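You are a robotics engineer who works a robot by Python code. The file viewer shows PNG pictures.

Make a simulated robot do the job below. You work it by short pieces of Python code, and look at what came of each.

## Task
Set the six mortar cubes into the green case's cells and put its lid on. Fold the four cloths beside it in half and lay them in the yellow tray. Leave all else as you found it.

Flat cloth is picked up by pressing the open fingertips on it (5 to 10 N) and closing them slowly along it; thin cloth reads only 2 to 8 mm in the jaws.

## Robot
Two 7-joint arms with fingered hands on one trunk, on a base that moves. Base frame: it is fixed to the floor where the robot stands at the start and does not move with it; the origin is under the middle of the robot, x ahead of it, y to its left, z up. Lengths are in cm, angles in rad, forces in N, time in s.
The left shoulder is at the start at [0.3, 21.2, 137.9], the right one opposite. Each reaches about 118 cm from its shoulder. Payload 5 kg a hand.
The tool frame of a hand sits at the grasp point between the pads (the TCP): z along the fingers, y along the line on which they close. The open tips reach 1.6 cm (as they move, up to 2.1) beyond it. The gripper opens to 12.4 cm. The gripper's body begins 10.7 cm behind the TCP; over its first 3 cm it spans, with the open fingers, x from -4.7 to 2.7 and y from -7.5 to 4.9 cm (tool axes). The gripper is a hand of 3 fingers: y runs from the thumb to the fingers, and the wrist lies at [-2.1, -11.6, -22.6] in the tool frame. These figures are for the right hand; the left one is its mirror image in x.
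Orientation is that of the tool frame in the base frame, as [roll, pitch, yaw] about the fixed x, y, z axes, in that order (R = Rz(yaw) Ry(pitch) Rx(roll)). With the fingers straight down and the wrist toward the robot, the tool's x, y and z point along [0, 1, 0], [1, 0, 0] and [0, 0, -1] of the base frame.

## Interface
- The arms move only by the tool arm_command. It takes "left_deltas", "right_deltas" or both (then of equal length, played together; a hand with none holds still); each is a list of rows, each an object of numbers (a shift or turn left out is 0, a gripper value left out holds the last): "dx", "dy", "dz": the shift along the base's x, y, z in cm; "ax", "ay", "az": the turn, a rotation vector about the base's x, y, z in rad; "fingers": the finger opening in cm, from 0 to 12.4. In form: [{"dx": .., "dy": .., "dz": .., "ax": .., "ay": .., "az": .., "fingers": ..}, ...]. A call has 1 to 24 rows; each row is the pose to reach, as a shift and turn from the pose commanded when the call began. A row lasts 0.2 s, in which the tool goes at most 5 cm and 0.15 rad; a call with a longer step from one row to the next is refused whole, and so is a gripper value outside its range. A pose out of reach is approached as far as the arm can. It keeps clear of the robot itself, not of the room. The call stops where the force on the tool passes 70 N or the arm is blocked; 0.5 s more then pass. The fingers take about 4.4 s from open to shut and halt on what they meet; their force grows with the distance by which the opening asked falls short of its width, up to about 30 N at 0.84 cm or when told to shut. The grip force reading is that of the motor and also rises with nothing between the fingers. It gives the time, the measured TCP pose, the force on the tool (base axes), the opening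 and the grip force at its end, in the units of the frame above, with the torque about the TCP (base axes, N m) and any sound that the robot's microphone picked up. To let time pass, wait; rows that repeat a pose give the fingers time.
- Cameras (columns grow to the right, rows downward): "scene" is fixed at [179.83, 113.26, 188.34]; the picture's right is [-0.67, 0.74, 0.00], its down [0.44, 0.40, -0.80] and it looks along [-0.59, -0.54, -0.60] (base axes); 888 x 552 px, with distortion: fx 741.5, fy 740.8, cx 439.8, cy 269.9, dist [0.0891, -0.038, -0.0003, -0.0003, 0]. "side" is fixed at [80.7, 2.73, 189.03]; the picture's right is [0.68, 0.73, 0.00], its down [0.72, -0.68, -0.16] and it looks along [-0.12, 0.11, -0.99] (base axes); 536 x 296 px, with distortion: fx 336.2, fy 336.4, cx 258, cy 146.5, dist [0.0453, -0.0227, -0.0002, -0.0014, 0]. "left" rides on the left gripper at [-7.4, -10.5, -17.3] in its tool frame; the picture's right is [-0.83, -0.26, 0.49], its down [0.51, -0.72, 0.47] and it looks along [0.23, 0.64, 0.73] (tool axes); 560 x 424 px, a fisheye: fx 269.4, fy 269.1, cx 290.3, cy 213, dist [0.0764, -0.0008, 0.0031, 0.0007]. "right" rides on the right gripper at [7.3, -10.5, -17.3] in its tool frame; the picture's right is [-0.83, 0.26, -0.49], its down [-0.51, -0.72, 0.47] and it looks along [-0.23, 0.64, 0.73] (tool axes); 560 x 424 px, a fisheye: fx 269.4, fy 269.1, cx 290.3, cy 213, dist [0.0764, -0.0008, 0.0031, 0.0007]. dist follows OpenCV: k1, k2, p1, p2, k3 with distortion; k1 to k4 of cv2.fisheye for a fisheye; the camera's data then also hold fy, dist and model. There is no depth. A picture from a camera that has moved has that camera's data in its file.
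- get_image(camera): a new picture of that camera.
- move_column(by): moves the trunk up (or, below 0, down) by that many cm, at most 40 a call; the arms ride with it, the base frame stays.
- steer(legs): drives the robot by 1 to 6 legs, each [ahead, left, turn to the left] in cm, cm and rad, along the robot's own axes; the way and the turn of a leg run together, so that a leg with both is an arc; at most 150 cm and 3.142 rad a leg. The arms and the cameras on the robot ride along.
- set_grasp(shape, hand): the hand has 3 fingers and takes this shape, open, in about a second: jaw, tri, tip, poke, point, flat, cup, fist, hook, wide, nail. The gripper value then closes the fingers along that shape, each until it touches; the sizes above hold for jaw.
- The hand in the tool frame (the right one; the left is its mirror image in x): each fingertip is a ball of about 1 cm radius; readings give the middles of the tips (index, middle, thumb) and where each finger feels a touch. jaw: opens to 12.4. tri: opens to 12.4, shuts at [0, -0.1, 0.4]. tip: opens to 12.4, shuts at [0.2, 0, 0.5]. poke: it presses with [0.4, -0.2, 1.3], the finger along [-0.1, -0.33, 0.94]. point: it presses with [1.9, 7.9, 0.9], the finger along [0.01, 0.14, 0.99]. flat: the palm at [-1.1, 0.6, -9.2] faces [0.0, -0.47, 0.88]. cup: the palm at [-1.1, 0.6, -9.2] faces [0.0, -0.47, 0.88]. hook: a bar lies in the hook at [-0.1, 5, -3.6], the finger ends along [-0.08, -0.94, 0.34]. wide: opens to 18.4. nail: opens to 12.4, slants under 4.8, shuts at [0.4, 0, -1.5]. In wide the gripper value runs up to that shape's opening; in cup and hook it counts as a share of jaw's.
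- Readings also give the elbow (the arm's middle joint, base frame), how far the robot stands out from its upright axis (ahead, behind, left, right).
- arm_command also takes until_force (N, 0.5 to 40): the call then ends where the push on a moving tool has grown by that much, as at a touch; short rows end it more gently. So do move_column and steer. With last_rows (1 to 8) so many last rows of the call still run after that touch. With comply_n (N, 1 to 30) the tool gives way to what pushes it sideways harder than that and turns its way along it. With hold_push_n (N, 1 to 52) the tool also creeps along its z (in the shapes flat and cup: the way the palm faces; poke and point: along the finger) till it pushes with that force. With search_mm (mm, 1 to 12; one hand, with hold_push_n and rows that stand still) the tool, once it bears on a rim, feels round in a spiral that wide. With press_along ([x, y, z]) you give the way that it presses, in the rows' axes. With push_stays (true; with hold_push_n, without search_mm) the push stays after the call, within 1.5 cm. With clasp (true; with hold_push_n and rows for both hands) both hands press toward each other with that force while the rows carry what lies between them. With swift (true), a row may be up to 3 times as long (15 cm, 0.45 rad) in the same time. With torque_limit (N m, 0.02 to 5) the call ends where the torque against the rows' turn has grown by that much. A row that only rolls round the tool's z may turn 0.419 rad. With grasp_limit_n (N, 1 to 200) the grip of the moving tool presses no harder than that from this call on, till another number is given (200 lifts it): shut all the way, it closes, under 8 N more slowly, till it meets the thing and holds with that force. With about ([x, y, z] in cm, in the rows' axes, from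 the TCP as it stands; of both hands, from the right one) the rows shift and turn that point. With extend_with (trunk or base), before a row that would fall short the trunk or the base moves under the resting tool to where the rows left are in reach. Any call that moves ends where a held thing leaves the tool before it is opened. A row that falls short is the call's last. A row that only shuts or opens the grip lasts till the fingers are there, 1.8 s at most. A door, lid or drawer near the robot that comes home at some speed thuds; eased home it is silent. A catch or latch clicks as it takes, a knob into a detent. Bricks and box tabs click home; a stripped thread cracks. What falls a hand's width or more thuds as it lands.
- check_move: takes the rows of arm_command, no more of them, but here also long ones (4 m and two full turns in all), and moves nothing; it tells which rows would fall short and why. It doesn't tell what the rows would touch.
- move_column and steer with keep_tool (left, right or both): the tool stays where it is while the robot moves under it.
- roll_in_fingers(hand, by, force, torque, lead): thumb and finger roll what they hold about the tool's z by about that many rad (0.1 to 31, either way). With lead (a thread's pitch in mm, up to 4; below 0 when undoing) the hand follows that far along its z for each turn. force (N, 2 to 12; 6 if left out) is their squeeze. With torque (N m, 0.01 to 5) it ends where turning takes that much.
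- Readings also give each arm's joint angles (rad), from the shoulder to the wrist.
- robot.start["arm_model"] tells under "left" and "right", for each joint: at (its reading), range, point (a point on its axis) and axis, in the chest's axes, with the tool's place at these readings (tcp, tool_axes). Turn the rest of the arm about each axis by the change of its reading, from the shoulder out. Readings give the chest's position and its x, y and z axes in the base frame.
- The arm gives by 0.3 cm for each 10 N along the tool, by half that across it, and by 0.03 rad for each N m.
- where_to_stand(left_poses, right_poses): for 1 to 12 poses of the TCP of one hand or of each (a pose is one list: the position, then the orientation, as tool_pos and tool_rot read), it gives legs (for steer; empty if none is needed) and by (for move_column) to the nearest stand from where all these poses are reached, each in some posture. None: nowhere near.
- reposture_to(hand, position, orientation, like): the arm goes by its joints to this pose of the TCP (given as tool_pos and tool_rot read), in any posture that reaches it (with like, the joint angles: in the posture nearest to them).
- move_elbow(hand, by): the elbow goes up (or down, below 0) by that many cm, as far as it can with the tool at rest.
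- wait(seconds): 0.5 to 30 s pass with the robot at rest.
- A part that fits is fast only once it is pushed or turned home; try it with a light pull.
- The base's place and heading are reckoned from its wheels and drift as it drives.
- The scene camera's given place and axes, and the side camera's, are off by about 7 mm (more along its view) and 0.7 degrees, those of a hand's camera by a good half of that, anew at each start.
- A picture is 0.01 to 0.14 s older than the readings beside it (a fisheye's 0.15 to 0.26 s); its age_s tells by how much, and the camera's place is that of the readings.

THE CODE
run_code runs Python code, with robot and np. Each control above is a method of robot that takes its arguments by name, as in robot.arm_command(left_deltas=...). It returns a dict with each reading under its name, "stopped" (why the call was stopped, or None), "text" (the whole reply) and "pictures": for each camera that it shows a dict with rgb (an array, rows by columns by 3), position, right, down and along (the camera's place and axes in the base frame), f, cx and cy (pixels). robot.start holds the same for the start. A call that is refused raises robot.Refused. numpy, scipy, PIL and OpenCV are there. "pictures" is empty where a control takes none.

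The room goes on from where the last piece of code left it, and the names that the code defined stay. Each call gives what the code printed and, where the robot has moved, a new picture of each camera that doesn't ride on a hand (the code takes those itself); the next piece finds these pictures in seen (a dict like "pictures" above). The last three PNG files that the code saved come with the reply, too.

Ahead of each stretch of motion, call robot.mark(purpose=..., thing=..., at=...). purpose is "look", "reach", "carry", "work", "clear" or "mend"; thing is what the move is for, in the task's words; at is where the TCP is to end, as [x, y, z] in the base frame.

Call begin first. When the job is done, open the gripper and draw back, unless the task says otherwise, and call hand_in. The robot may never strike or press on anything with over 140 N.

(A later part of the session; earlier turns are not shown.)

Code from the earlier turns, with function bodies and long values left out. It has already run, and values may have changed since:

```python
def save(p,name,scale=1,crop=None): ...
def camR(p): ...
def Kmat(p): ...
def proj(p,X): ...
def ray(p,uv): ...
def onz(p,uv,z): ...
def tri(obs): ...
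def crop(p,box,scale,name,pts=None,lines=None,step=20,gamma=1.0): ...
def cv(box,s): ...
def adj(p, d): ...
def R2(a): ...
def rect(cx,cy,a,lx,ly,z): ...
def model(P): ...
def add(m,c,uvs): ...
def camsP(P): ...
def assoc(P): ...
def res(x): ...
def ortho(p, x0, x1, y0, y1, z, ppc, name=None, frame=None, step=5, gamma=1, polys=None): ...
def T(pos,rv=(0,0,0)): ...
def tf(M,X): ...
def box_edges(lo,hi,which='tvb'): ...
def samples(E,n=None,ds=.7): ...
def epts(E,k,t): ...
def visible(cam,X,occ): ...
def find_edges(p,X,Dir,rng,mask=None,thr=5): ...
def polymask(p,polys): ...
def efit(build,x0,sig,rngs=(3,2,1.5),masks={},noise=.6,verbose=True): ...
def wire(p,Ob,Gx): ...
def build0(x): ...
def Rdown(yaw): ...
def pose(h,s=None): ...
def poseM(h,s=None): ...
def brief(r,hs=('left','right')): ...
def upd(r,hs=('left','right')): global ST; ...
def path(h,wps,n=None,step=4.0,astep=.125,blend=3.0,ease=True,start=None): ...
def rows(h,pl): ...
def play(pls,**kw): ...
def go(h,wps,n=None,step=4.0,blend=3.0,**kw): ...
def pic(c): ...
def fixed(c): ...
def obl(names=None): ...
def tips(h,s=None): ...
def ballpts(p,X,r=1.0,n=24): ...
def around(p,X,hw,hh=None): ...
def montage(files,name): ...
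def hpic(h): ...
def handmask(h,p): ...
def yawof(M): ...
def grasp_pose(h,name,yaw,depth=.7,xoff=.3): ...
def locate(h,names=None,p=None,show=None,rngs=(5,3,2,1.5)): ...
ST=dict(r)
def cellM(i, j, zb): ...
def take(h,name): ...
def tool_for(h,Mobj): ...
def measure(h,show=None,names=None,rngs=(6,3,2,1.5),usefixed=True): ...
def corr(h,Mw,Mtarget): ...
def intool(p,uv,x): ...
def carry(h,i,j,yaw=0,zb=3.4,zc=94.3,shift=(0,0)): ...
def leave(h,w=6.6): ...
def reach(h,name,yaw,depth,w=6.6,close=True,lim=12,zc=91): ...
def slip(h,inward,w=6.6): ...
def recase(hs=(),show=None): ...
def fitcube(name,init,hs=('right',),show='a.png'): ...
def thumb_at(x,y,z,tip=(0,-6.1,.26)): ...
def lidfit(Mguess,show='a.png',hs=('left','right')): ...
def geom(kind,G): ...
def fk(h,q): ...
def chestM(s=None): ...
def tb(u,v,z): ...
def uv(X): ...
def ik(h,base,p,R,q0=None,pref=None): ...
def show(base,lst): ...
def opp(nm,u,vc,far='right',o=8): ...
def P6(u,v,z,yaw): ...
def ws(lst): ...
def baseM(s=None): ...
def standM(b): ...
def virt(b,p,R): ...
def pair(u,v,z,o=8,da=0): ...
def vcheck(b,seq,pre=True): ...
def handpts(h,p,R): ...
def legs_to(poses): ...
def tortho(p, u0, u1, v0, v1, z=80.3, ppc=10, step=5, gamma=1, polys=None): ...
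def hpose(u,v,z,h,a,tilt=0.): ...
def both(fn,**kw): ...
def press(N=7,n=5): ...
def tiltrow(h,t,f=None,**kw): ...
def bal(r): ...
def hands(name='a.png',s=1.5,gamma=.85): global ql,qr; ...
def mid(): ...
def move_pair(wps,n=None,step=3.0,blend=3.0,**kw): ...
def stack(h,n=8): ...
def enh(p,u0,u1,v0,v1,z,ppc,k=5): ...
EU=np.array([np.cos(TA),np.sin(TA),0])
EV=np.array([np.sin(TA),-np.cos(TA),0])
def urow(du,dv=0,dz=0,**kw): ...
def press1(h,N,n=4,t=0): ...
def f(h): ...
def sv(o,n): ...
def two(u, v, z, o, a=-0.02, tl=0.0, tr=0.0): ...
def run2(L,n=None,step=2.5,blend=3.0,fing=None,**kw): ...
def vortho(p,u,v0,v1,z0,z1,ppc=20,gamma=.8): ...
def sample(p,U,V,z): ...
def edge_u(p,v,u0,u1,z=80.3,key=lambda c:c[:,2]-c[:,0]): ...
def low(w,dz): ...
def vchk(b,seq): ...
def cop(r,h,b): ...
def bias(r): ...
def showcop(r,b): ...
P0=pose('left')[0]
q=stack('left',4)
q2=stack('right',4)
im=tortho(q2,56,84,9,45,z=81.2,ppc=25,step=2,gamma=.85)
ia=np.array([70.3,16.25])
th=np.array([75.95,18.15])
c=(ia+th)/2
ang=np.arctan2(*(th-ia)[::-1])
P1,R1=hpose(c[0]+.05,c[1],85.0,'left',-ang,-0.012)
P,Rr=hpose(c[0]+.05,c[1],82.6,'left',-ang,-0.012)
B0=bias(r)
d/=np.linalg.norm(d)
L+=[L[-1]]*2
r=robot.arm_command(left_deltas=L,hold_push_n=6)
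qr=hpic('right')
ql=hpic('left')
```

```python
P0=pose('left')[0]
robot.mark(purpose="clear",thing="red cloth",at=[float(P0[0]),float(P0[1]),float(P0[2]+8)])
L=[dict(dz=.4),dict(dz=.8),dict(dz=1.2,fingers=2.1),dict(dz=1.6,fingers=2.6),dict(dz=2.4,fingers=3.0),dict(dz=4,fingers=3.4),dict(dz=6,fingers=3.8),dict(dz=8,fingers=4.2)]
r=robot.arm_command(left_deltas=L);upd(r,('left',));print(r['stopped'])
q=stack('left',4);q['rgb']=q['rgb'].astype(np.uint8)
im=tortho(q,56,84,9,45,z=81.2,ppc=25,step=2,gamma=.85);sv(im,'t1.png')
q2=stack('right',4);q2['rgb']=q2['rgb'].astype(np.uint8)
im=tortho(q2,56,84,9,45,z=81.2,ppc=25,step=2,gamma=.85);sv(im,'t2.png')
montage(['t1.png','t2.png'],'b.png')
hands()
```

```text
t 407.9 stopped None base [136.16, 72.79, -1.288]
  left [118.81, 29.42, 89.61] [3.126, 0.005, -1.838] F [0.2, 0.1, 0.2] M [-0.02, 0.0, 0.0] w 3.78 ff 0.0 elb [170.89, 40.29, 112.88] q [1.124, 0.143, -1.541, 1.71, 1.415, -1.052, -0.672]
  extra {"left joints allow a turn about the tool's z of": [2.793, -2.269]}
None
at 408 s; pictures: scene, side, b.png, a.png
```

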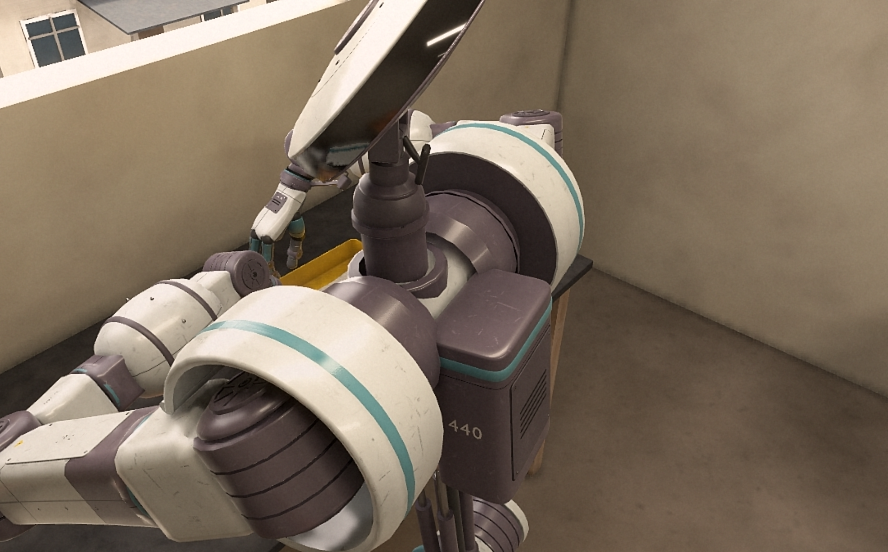

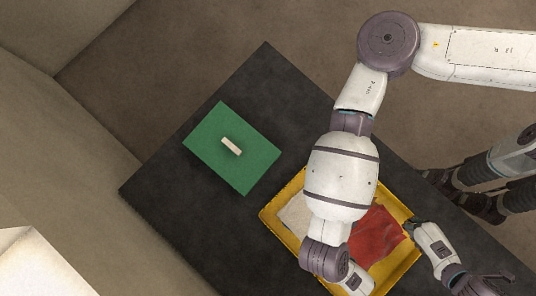

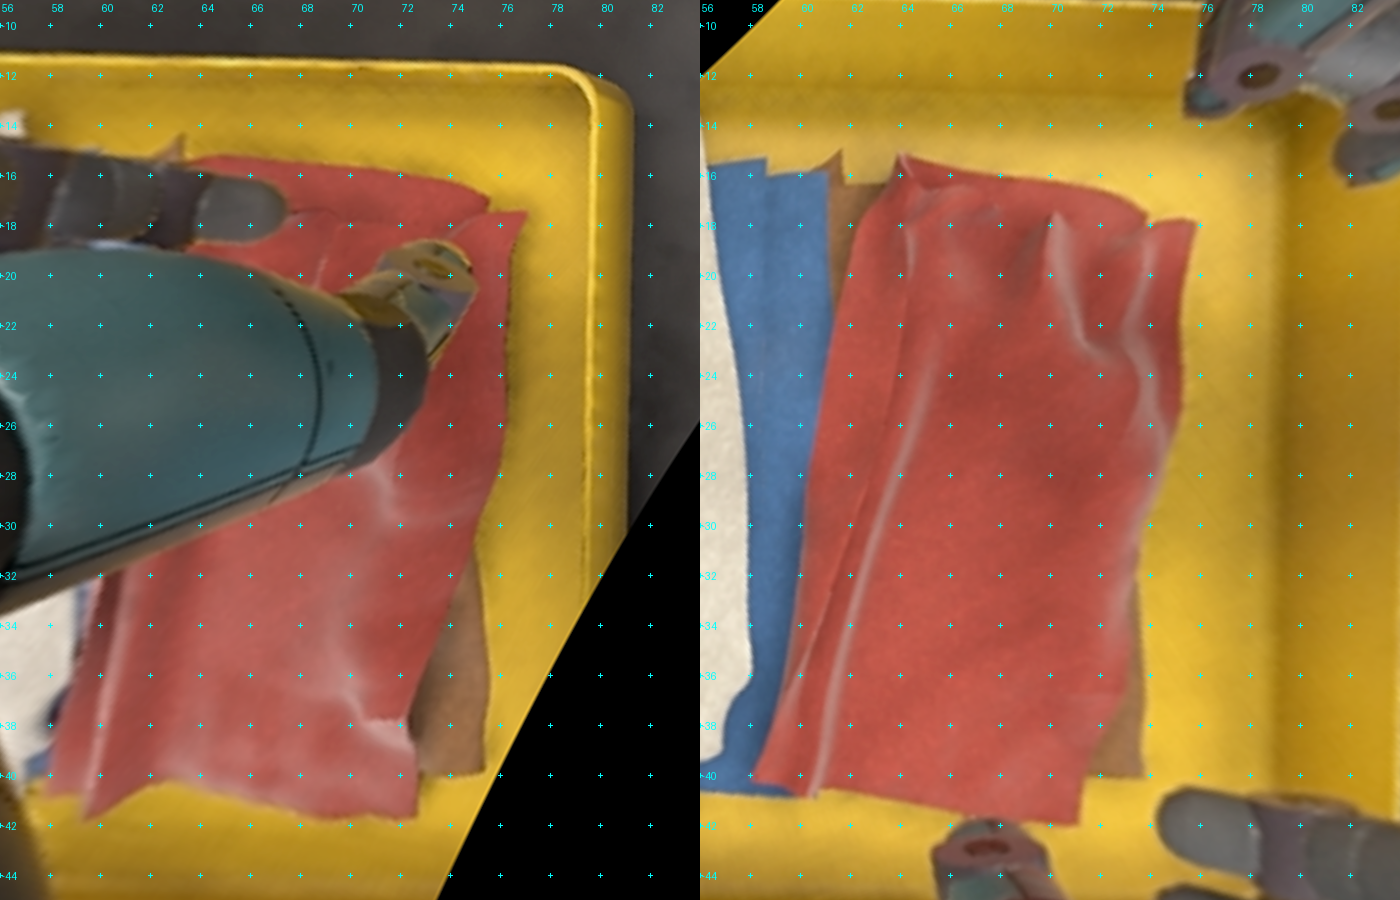

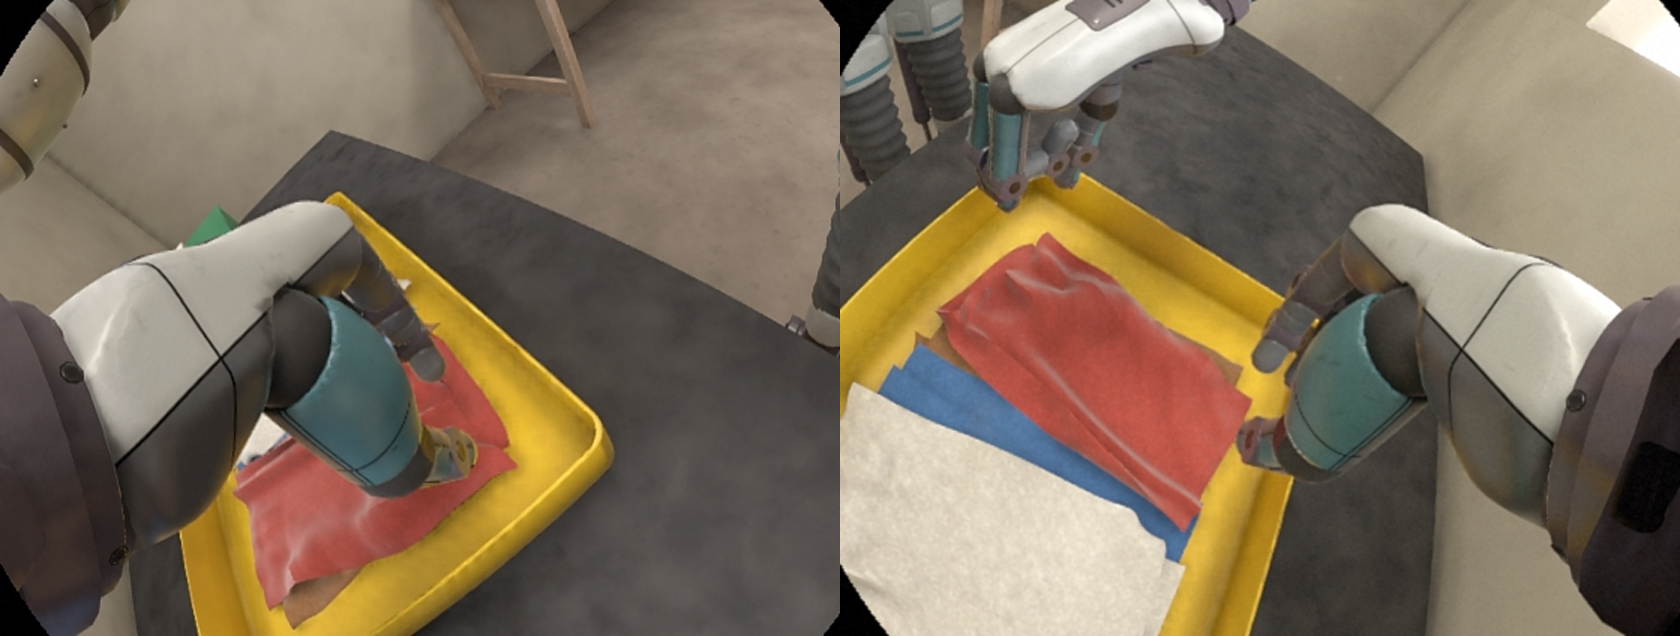

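```python
print('side cam',uv(np.array([80.7,2.73,189.])),'base',uv(np.array([136.16,72.79,0.])))
for h in('left','right'):
    p,Rr=pose(h);print(h,uv(p),'yaxis',np.round([Rr.apply([0,1,0])@EU,Rr.apply([0,1,0])@EV],2),'elbow',uv(np.array(ST[h+'_elbow'])))
Lw=[(hpose(80,17,99,'left',-0.32)[0],pose('left')[1],7.0),(hpose(106,14,106,'left',-0.55)[0],hpose(106,14,106,'left',-0.55)[1],12.4)]
Rw=[(tb(67,35,102),pose('right')[1],7.0),(tb(80,12,108),hpose(80,12,108,'right',0.45)[1],12.4)]
pl=path('left',Lw,n=14,step=4,blend=3);pr=path('right',Rw,n=14,step=4,blend=3)
print(len(pl),len(pr))
c=robot.check_move(left_deltas=rows('left',pl),right_deltas=rows('right',pr));print(c['text'])
for h,w in(('left',Lw),('right',Rw)):
    print(h,'wrist end',uv(w[-1][0]+w[-1][1].apply([2.1 if h=='left' else -2.1,-11.6,-22.6])))
```

```text
side cam [[ 34.7  41.8 189. ]] base [[ 94.54 -24.56   0.  ]]
left [[74.44 17.61 89.61]] yaxis [-0.95 -0.33] elbow [[127.11  10.11 112.88]]
right [[64.8  38.61 94.44]] yaxis [1.   0.02] elbow [[ 32.85   1.73 124.39]]
14 14
every row is in reach
left fingertips at the last pose, as now bent (base frame): [[147.4, 36.5, 105.5], [149.8, 33.6, 111.7], [152.8, 33.6, 105.6]]
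right fingertips at the last pose, as now bent (base frame): [[125.6, 37.4, 107.6], [126.8, 35.3, 107.5], [121.9, 34.1, 107.8]]
left wrist end [[114.79  21.85 128.6 ]]
right wrist end [[ 70.47  18.94 130.6 ]]
at 408 s; pictures: scene, side
```

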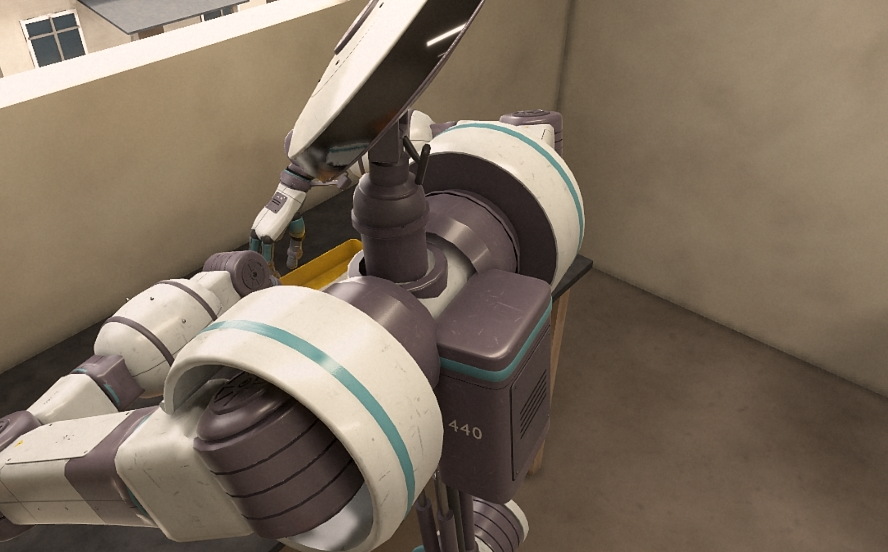

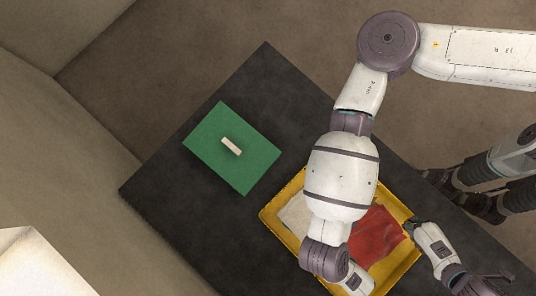

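```python
Pl,Rl=hpose(108,14,106,'left',0.1);Pr,Rr_=hpose(80,12,107,'right',-0.7)
Lw=[(tb(80,17,99),pose('left')[1],7.0),(Pl,Rl,12.4)]
Rw=[(tb(67,35,102),pose('right')[1],7.0),(Pr,Rr_,12.4)]
pl=path('left',Lw,n=14,step=4,blend=3);pr=path('right',Rw,n=14,step=4,blend=3)
c=robot.check_move(left_deltas=rows('left',pl),right_deltas=rows('right',pr));print(c['text'])
if c['text'].startswith('every row is in reach'):
    robot.mark(purpose="clear",thing="yellow tray with the folded cloths",at=[float(x) for x in Pr])
    r=play({'left':pl,'right':pr});print(r['stopped'])
    hands()
    q=stack('side',8);q['rgb']=q['rgb'].astype(np.uint8)
    im=tortho(q,-5,95,-3,62,z=81.2,ppc=14,step=5,gamma=.9);sv(im,'b.png')
```

```text
right hand would fall short: row 12, 13, 14 (row 12: joint 4 at its end (1 is at the shoulder); short by 2.9 cm and 0.07 rad; the last pose is in reach with the trunk moved by -40.0 cm; with extend_with the robot looks for a place from which the rows are in reach)
left fingertips at the last pose, as now bent (base frame): [[149.1, 34.7, 105.5], [152.7, 33.9, 111.7], [155.1, 35.7, 105.6]]
right fingertips at the last pose, as now bent (base frame): [[126.5, 34.7, 106.6], [125.1, 32.8, 106.5], [121.9, 36.8, 106.8]]
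at 408 s; pictures: scene, side
```

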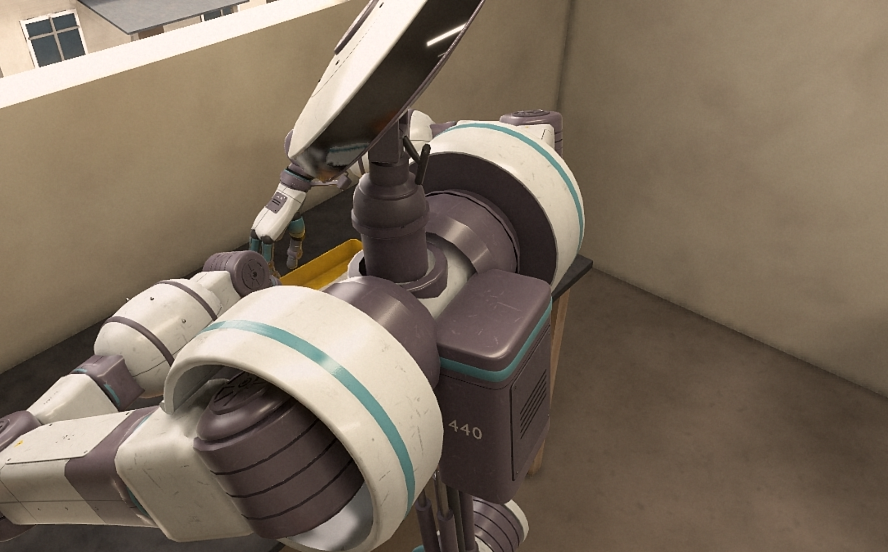

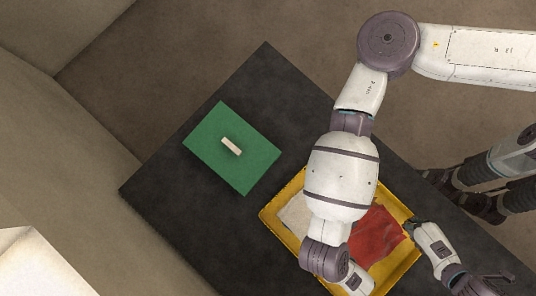

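```python
Pl,Rl=hpose(110,14,105,'left',0.0);Pr,Rr_=hpose(82,14,105,'right',-0.3)
Lw=[(tb(80,17,99),pose('left')[1],7.0),(Pl,Rl,12.4)]
Rw=[(tb(67,35,101),pose('right')[1],7.0),(Pr,Rr_,12.4)]
pl=path('left',Lw,n=14,step=4,blend=3);pr=path('right',Rw,n=14,step=4,blend=3)
print('min tcp gap',min(np.linalg.norm(a[0]-b[0]) for a,b in zip(pl,pr)))
c=robot.check_move(left_deltas=rows('left',pl),right_deltas=rows('right',pr));print(c['text'])
if c['text'].startswith('every row is in reach'):
    robot.mark(purpose="clear",thing="yellow tray with the folded cloths",at=[float(x) for x in Pr])
    r=play({'left':pl,'right':pr});print(r['stopped'])
    hands()
    q=stack('side',8);q['rgb']=q['rgb'].astype(np.uint8)
    im=tortho(q,-5,95,-3,62,z=81.2,ppc=14,step=5,gamma=.9);sv(im,'b.png')
```

```text
min tcp gap 22.828893210348717
right hand would fall short: row 13, 14 (row 13: joint 4 at its end (1 is at the shoulder); short by 0.4 cm and 0.0 rad; the last pose is in reach with the trunk moved by -40.0 cm; with extend_with the robot looks for a place from which the rows are in reach)
left fingertips at the last pose, as now bent (base frame): [[151.0, 35.2, 104.5], [154.5, 34.0, 110.7], [157.1, 35.5, 104.6]]
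right fingertips at the last pose, as now bent (base frame): [[128.7, 33.8, 104.6], [128.1, 31.5, 104.5], [123.7, 34.0, 104.8]]
at 408 s; pictures: scene, side
```

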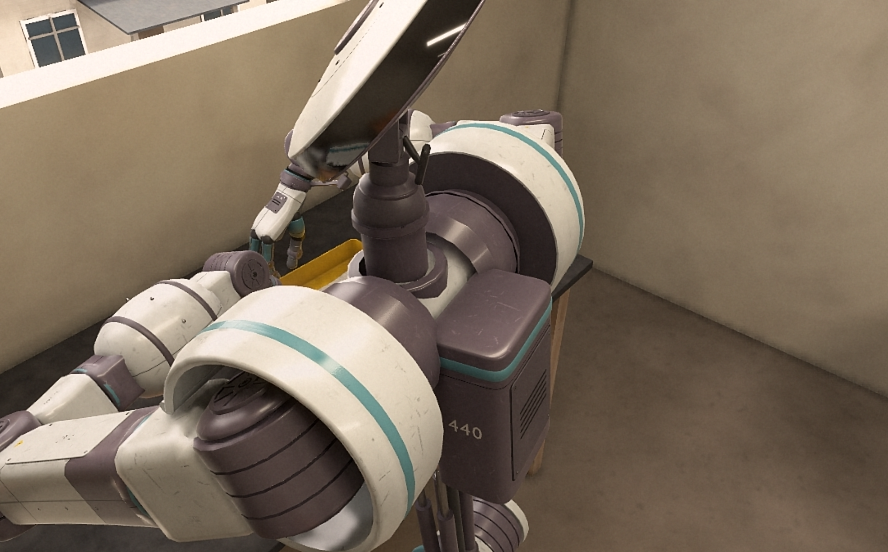

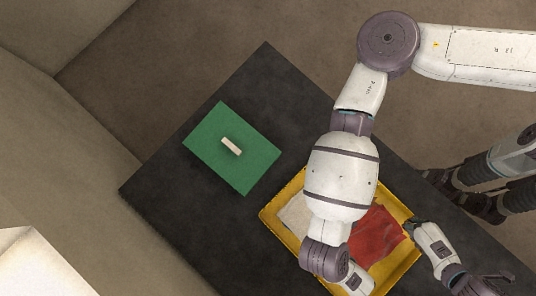

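```python
Pl,Rl=hpose(116,15,105,'left',-0.1);Pr,Rr_=hpose(86,16,105,'right',0.0)
Lw=[(tb(80,17,99),pose('left')[1],7.0),(Pl,Rl,12.4)]
Rw=[(tb(66,36,101),pose('right')[1],7.0),(Pr,Rr_,12.4)]
pl=path('left',Lw,n=15,step=4,blend=3);pr=path('right',Rw,n=15,step=4,blend=3)
print('gaps',[round(np.linalg.norm(a[0]-b[0])) for a,b in zip(pl,pr)])
c=robot.check_move(left_deltas=rows('left',pl),right_deltas=rows('right',pr));print(c['text'])
if c['text'].startswith('every row is in reach'):
    robot.mark(purpose="clear",thing="yellow tray with the folded cloths",at=[float(x) for x in Pr])
    r=play({'left':pl,'right':pr});print(r['stopped'])
    hands()
    q=stack('side',8);q['rgb']=q['rgb'].astype(np.uint8)
    im=tortho(q,-5,95,-3,62,z=81.2,ppc=14,step=5,gamma=.9);sv(im,'b.png')
```

```text
gaps [24, 24, 24, 24, 24, 25, 25, 25, 25, 26, 26, 27, 29, 30, 30]
every row is in reach
left fingertips at the last pose, as now bent (base frame): [[157.1, 34.8, 104.5], [160.5, 33.3, 110.7], [163.2, 34.6, 104.6]]
right fingertips at the last pose, as now bent (base frame): [[132.6, 32.8, 104.6], [132.7, 30.4, 104.5], [127.8, 31.5, 104.8]]
t 412.0 stopped None base [136.16, 72.79, -1.288]
  left [160.08, 34.73, 105.01] [-3.141, -0.004, -1.604] F [0.1, 0.7, 0.1] M [-0.12, 0.0, 0.04] w 12.34 ff 0.0 elb [201.0, 65.4, 126.48] q [1.213, 1.03, -1.267, 2.162, 1.801, -1.175, -0.888]
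  right [130.23, 31.8, 104.95] [-3.138, -0.002, 1.635] F [0.9, -0.1, -0.5] M [0.02, 0.09, 0.03] w 11.74 ff 0.0 elb [76.71, 42.01, 124.28] q [0.71, 1.232, -0.799, 2.426, 1.457, -1.056, -0.332]
  extra {"left joints allow a turn about the tool's z of": [2.793, -1.396], "right joints allow a turn about the tool's z of": [0.175, -3.491]}
None
at 414 s; pictures: scene, side, a.png, b.png
```

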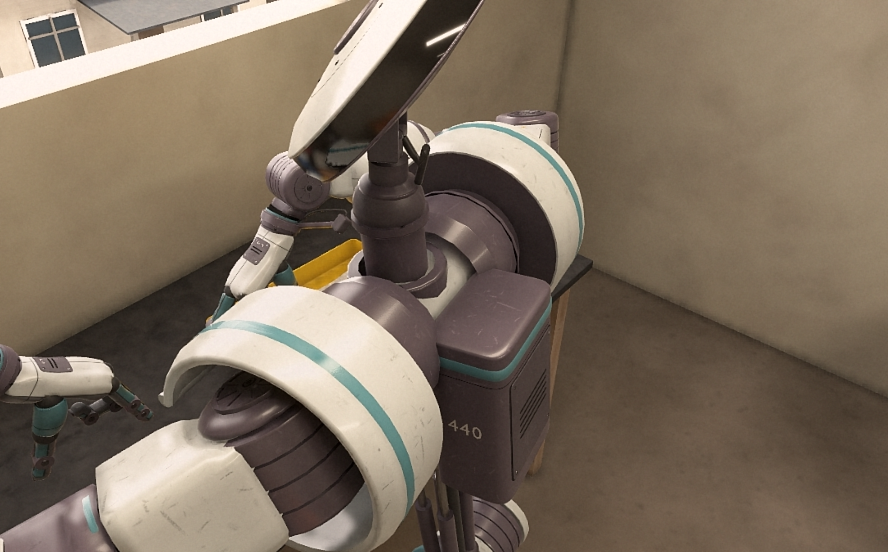

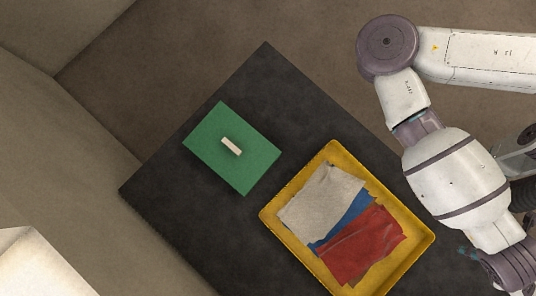

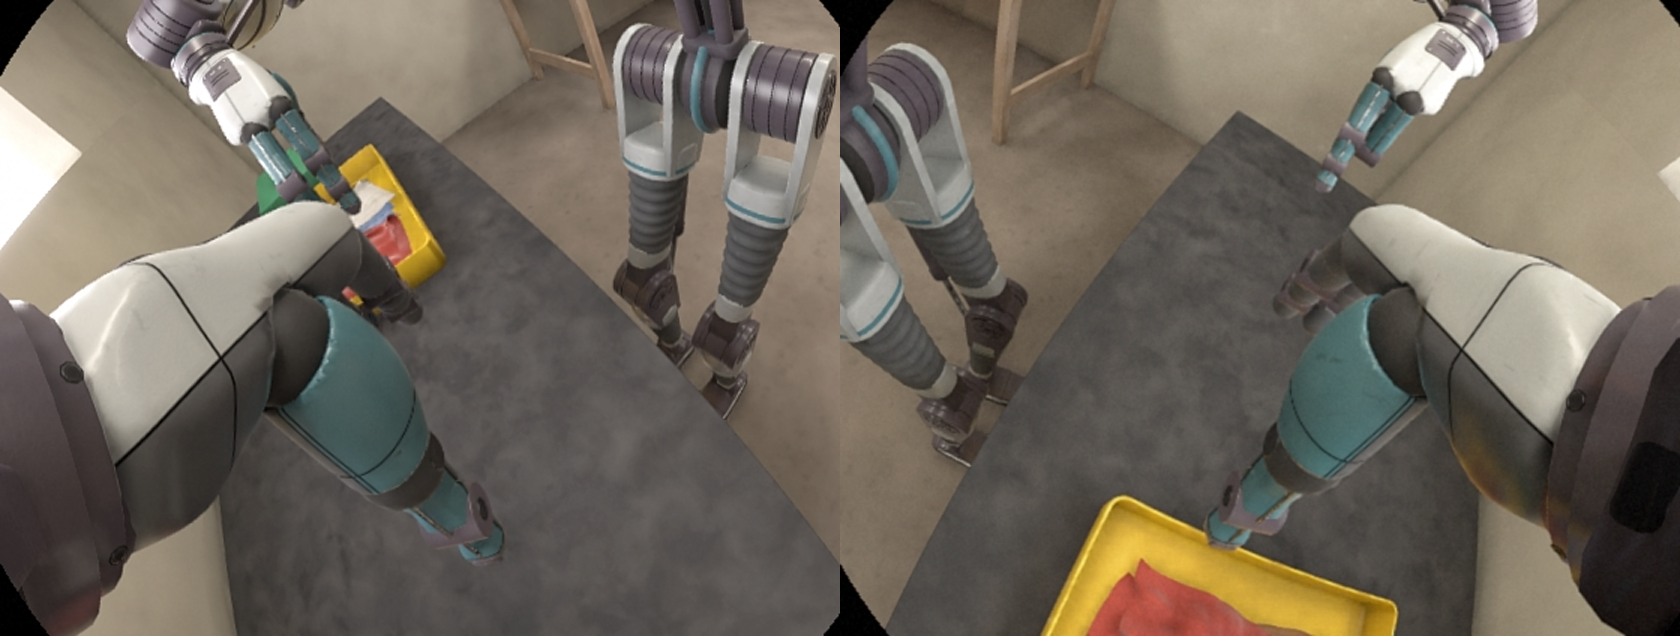

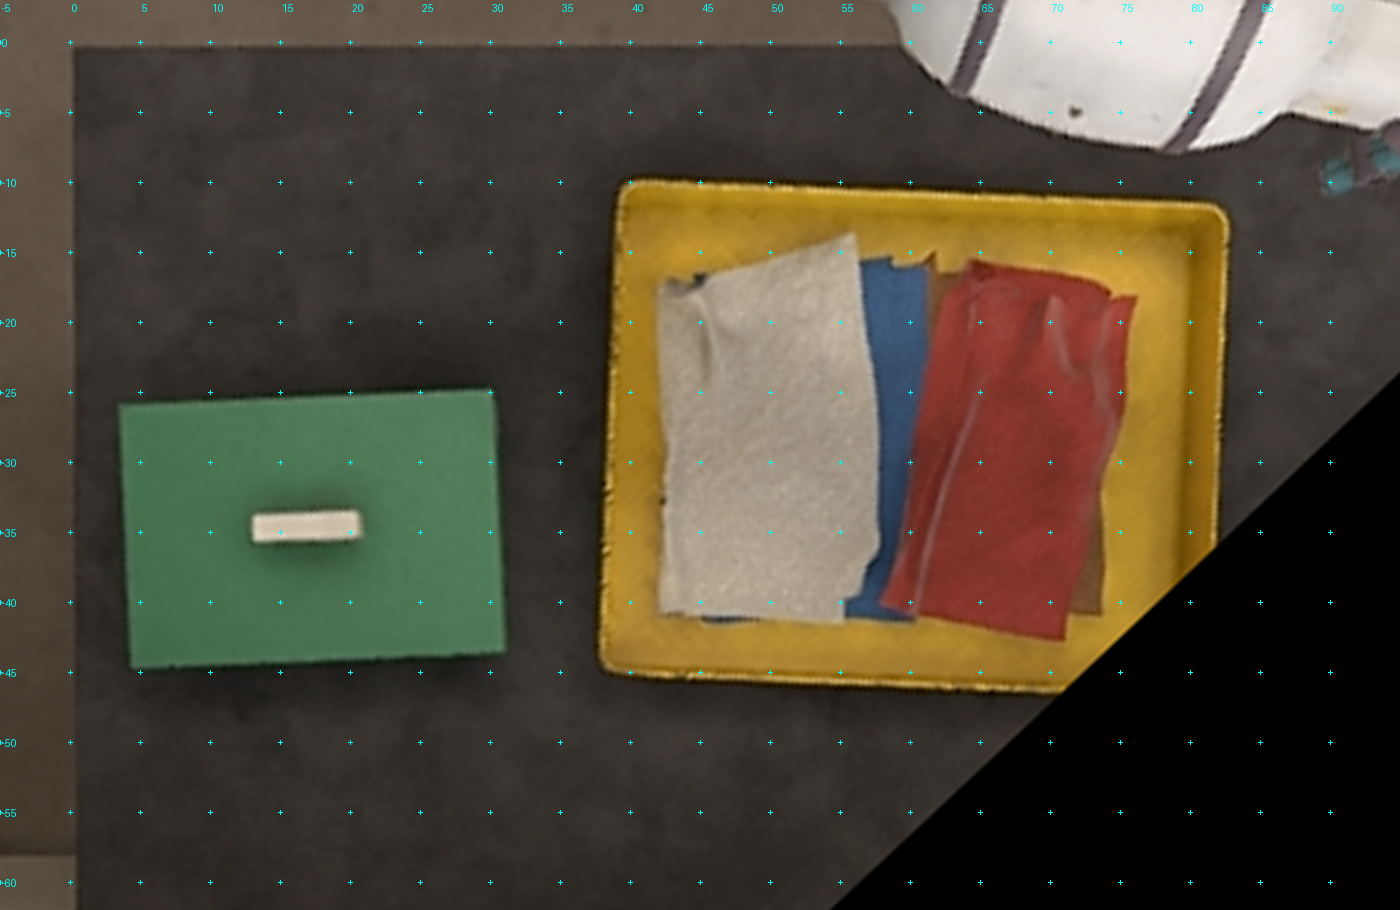

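```python
p0=robot.start['pictures']['side']
from PIL import Image
A=Image.fromarray(np.array(p0['rgb']).astype(np.uint8)).crop((100,20,460,296)).resize((900,690),Image.BICUBIC)
B=Image.fromarray(q['rgb']).crop((100,20,460,296)).resize((900,690),Image.BICUBIC)
C=Image.new('RGB',(1800,690));C.paste(A,(0,0));C.paste(B,(900,0));C.save('a.png')
Image.blend(A,B,.5).save('b.png')
```

```text
at 414 s; pictures: a.png, b.png
```

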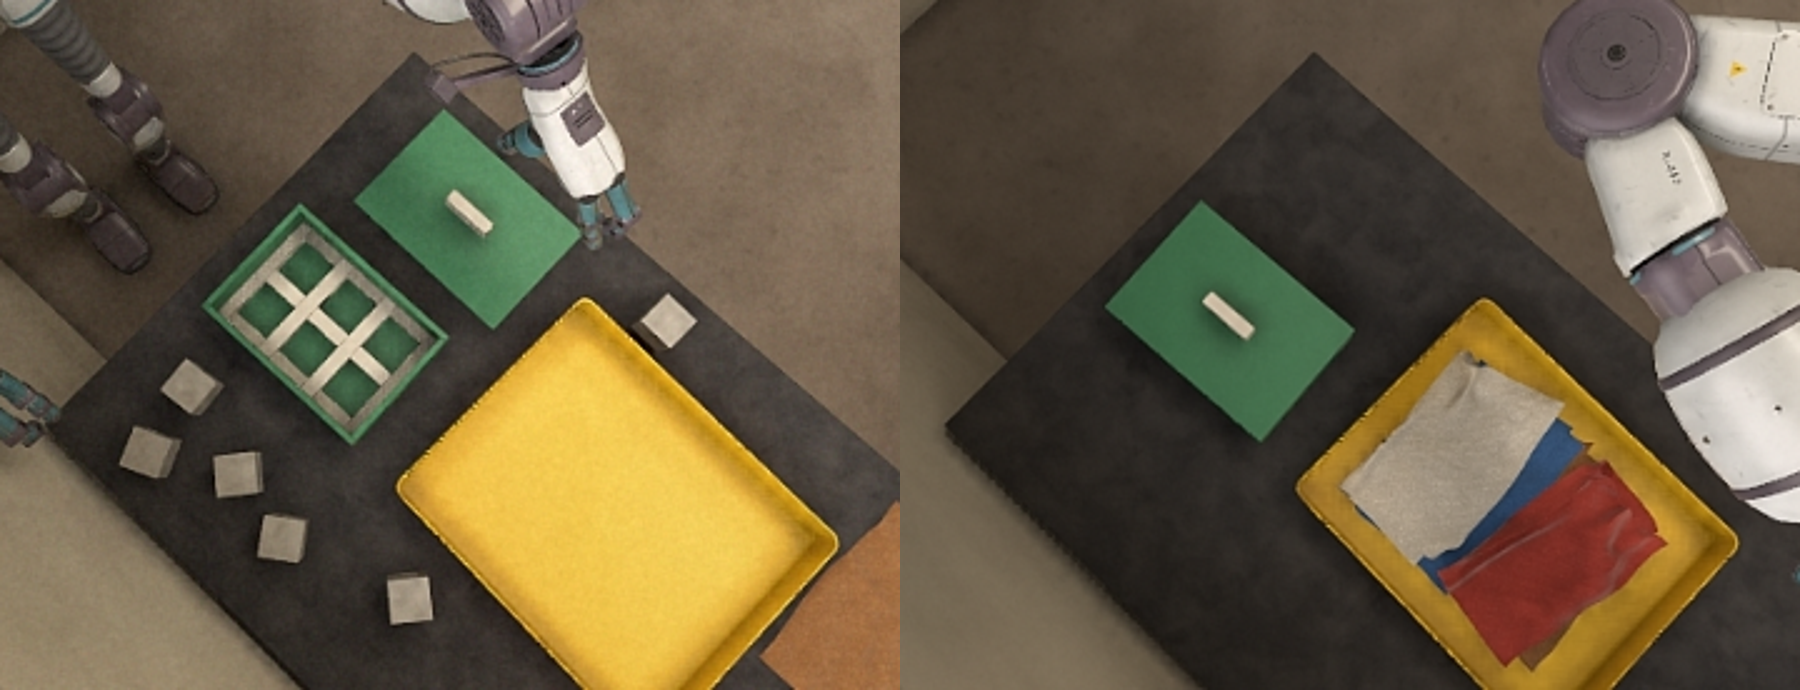

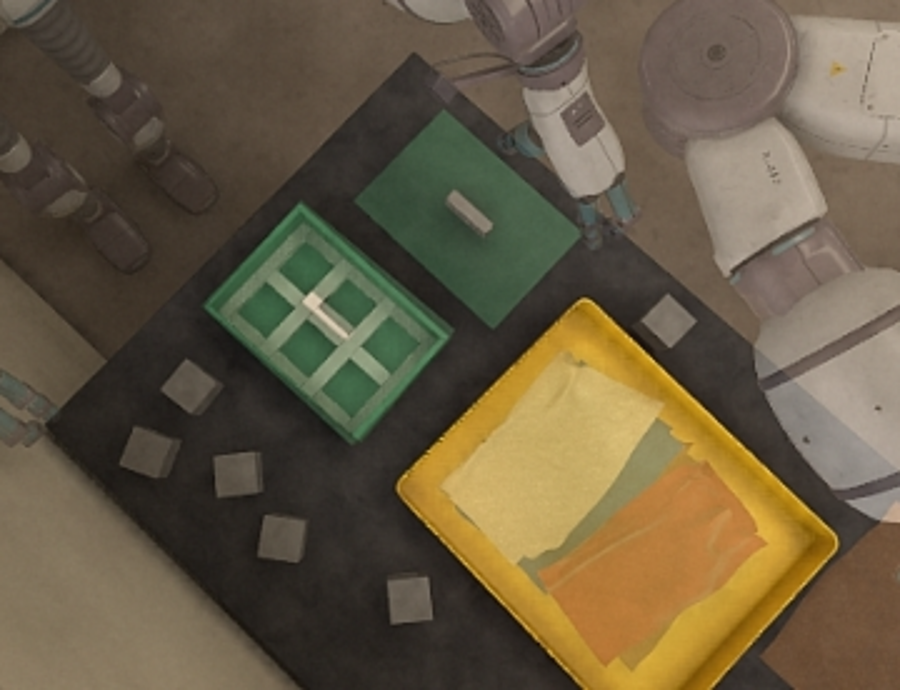

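Request:
hand_in()

```text
Handed in.
```

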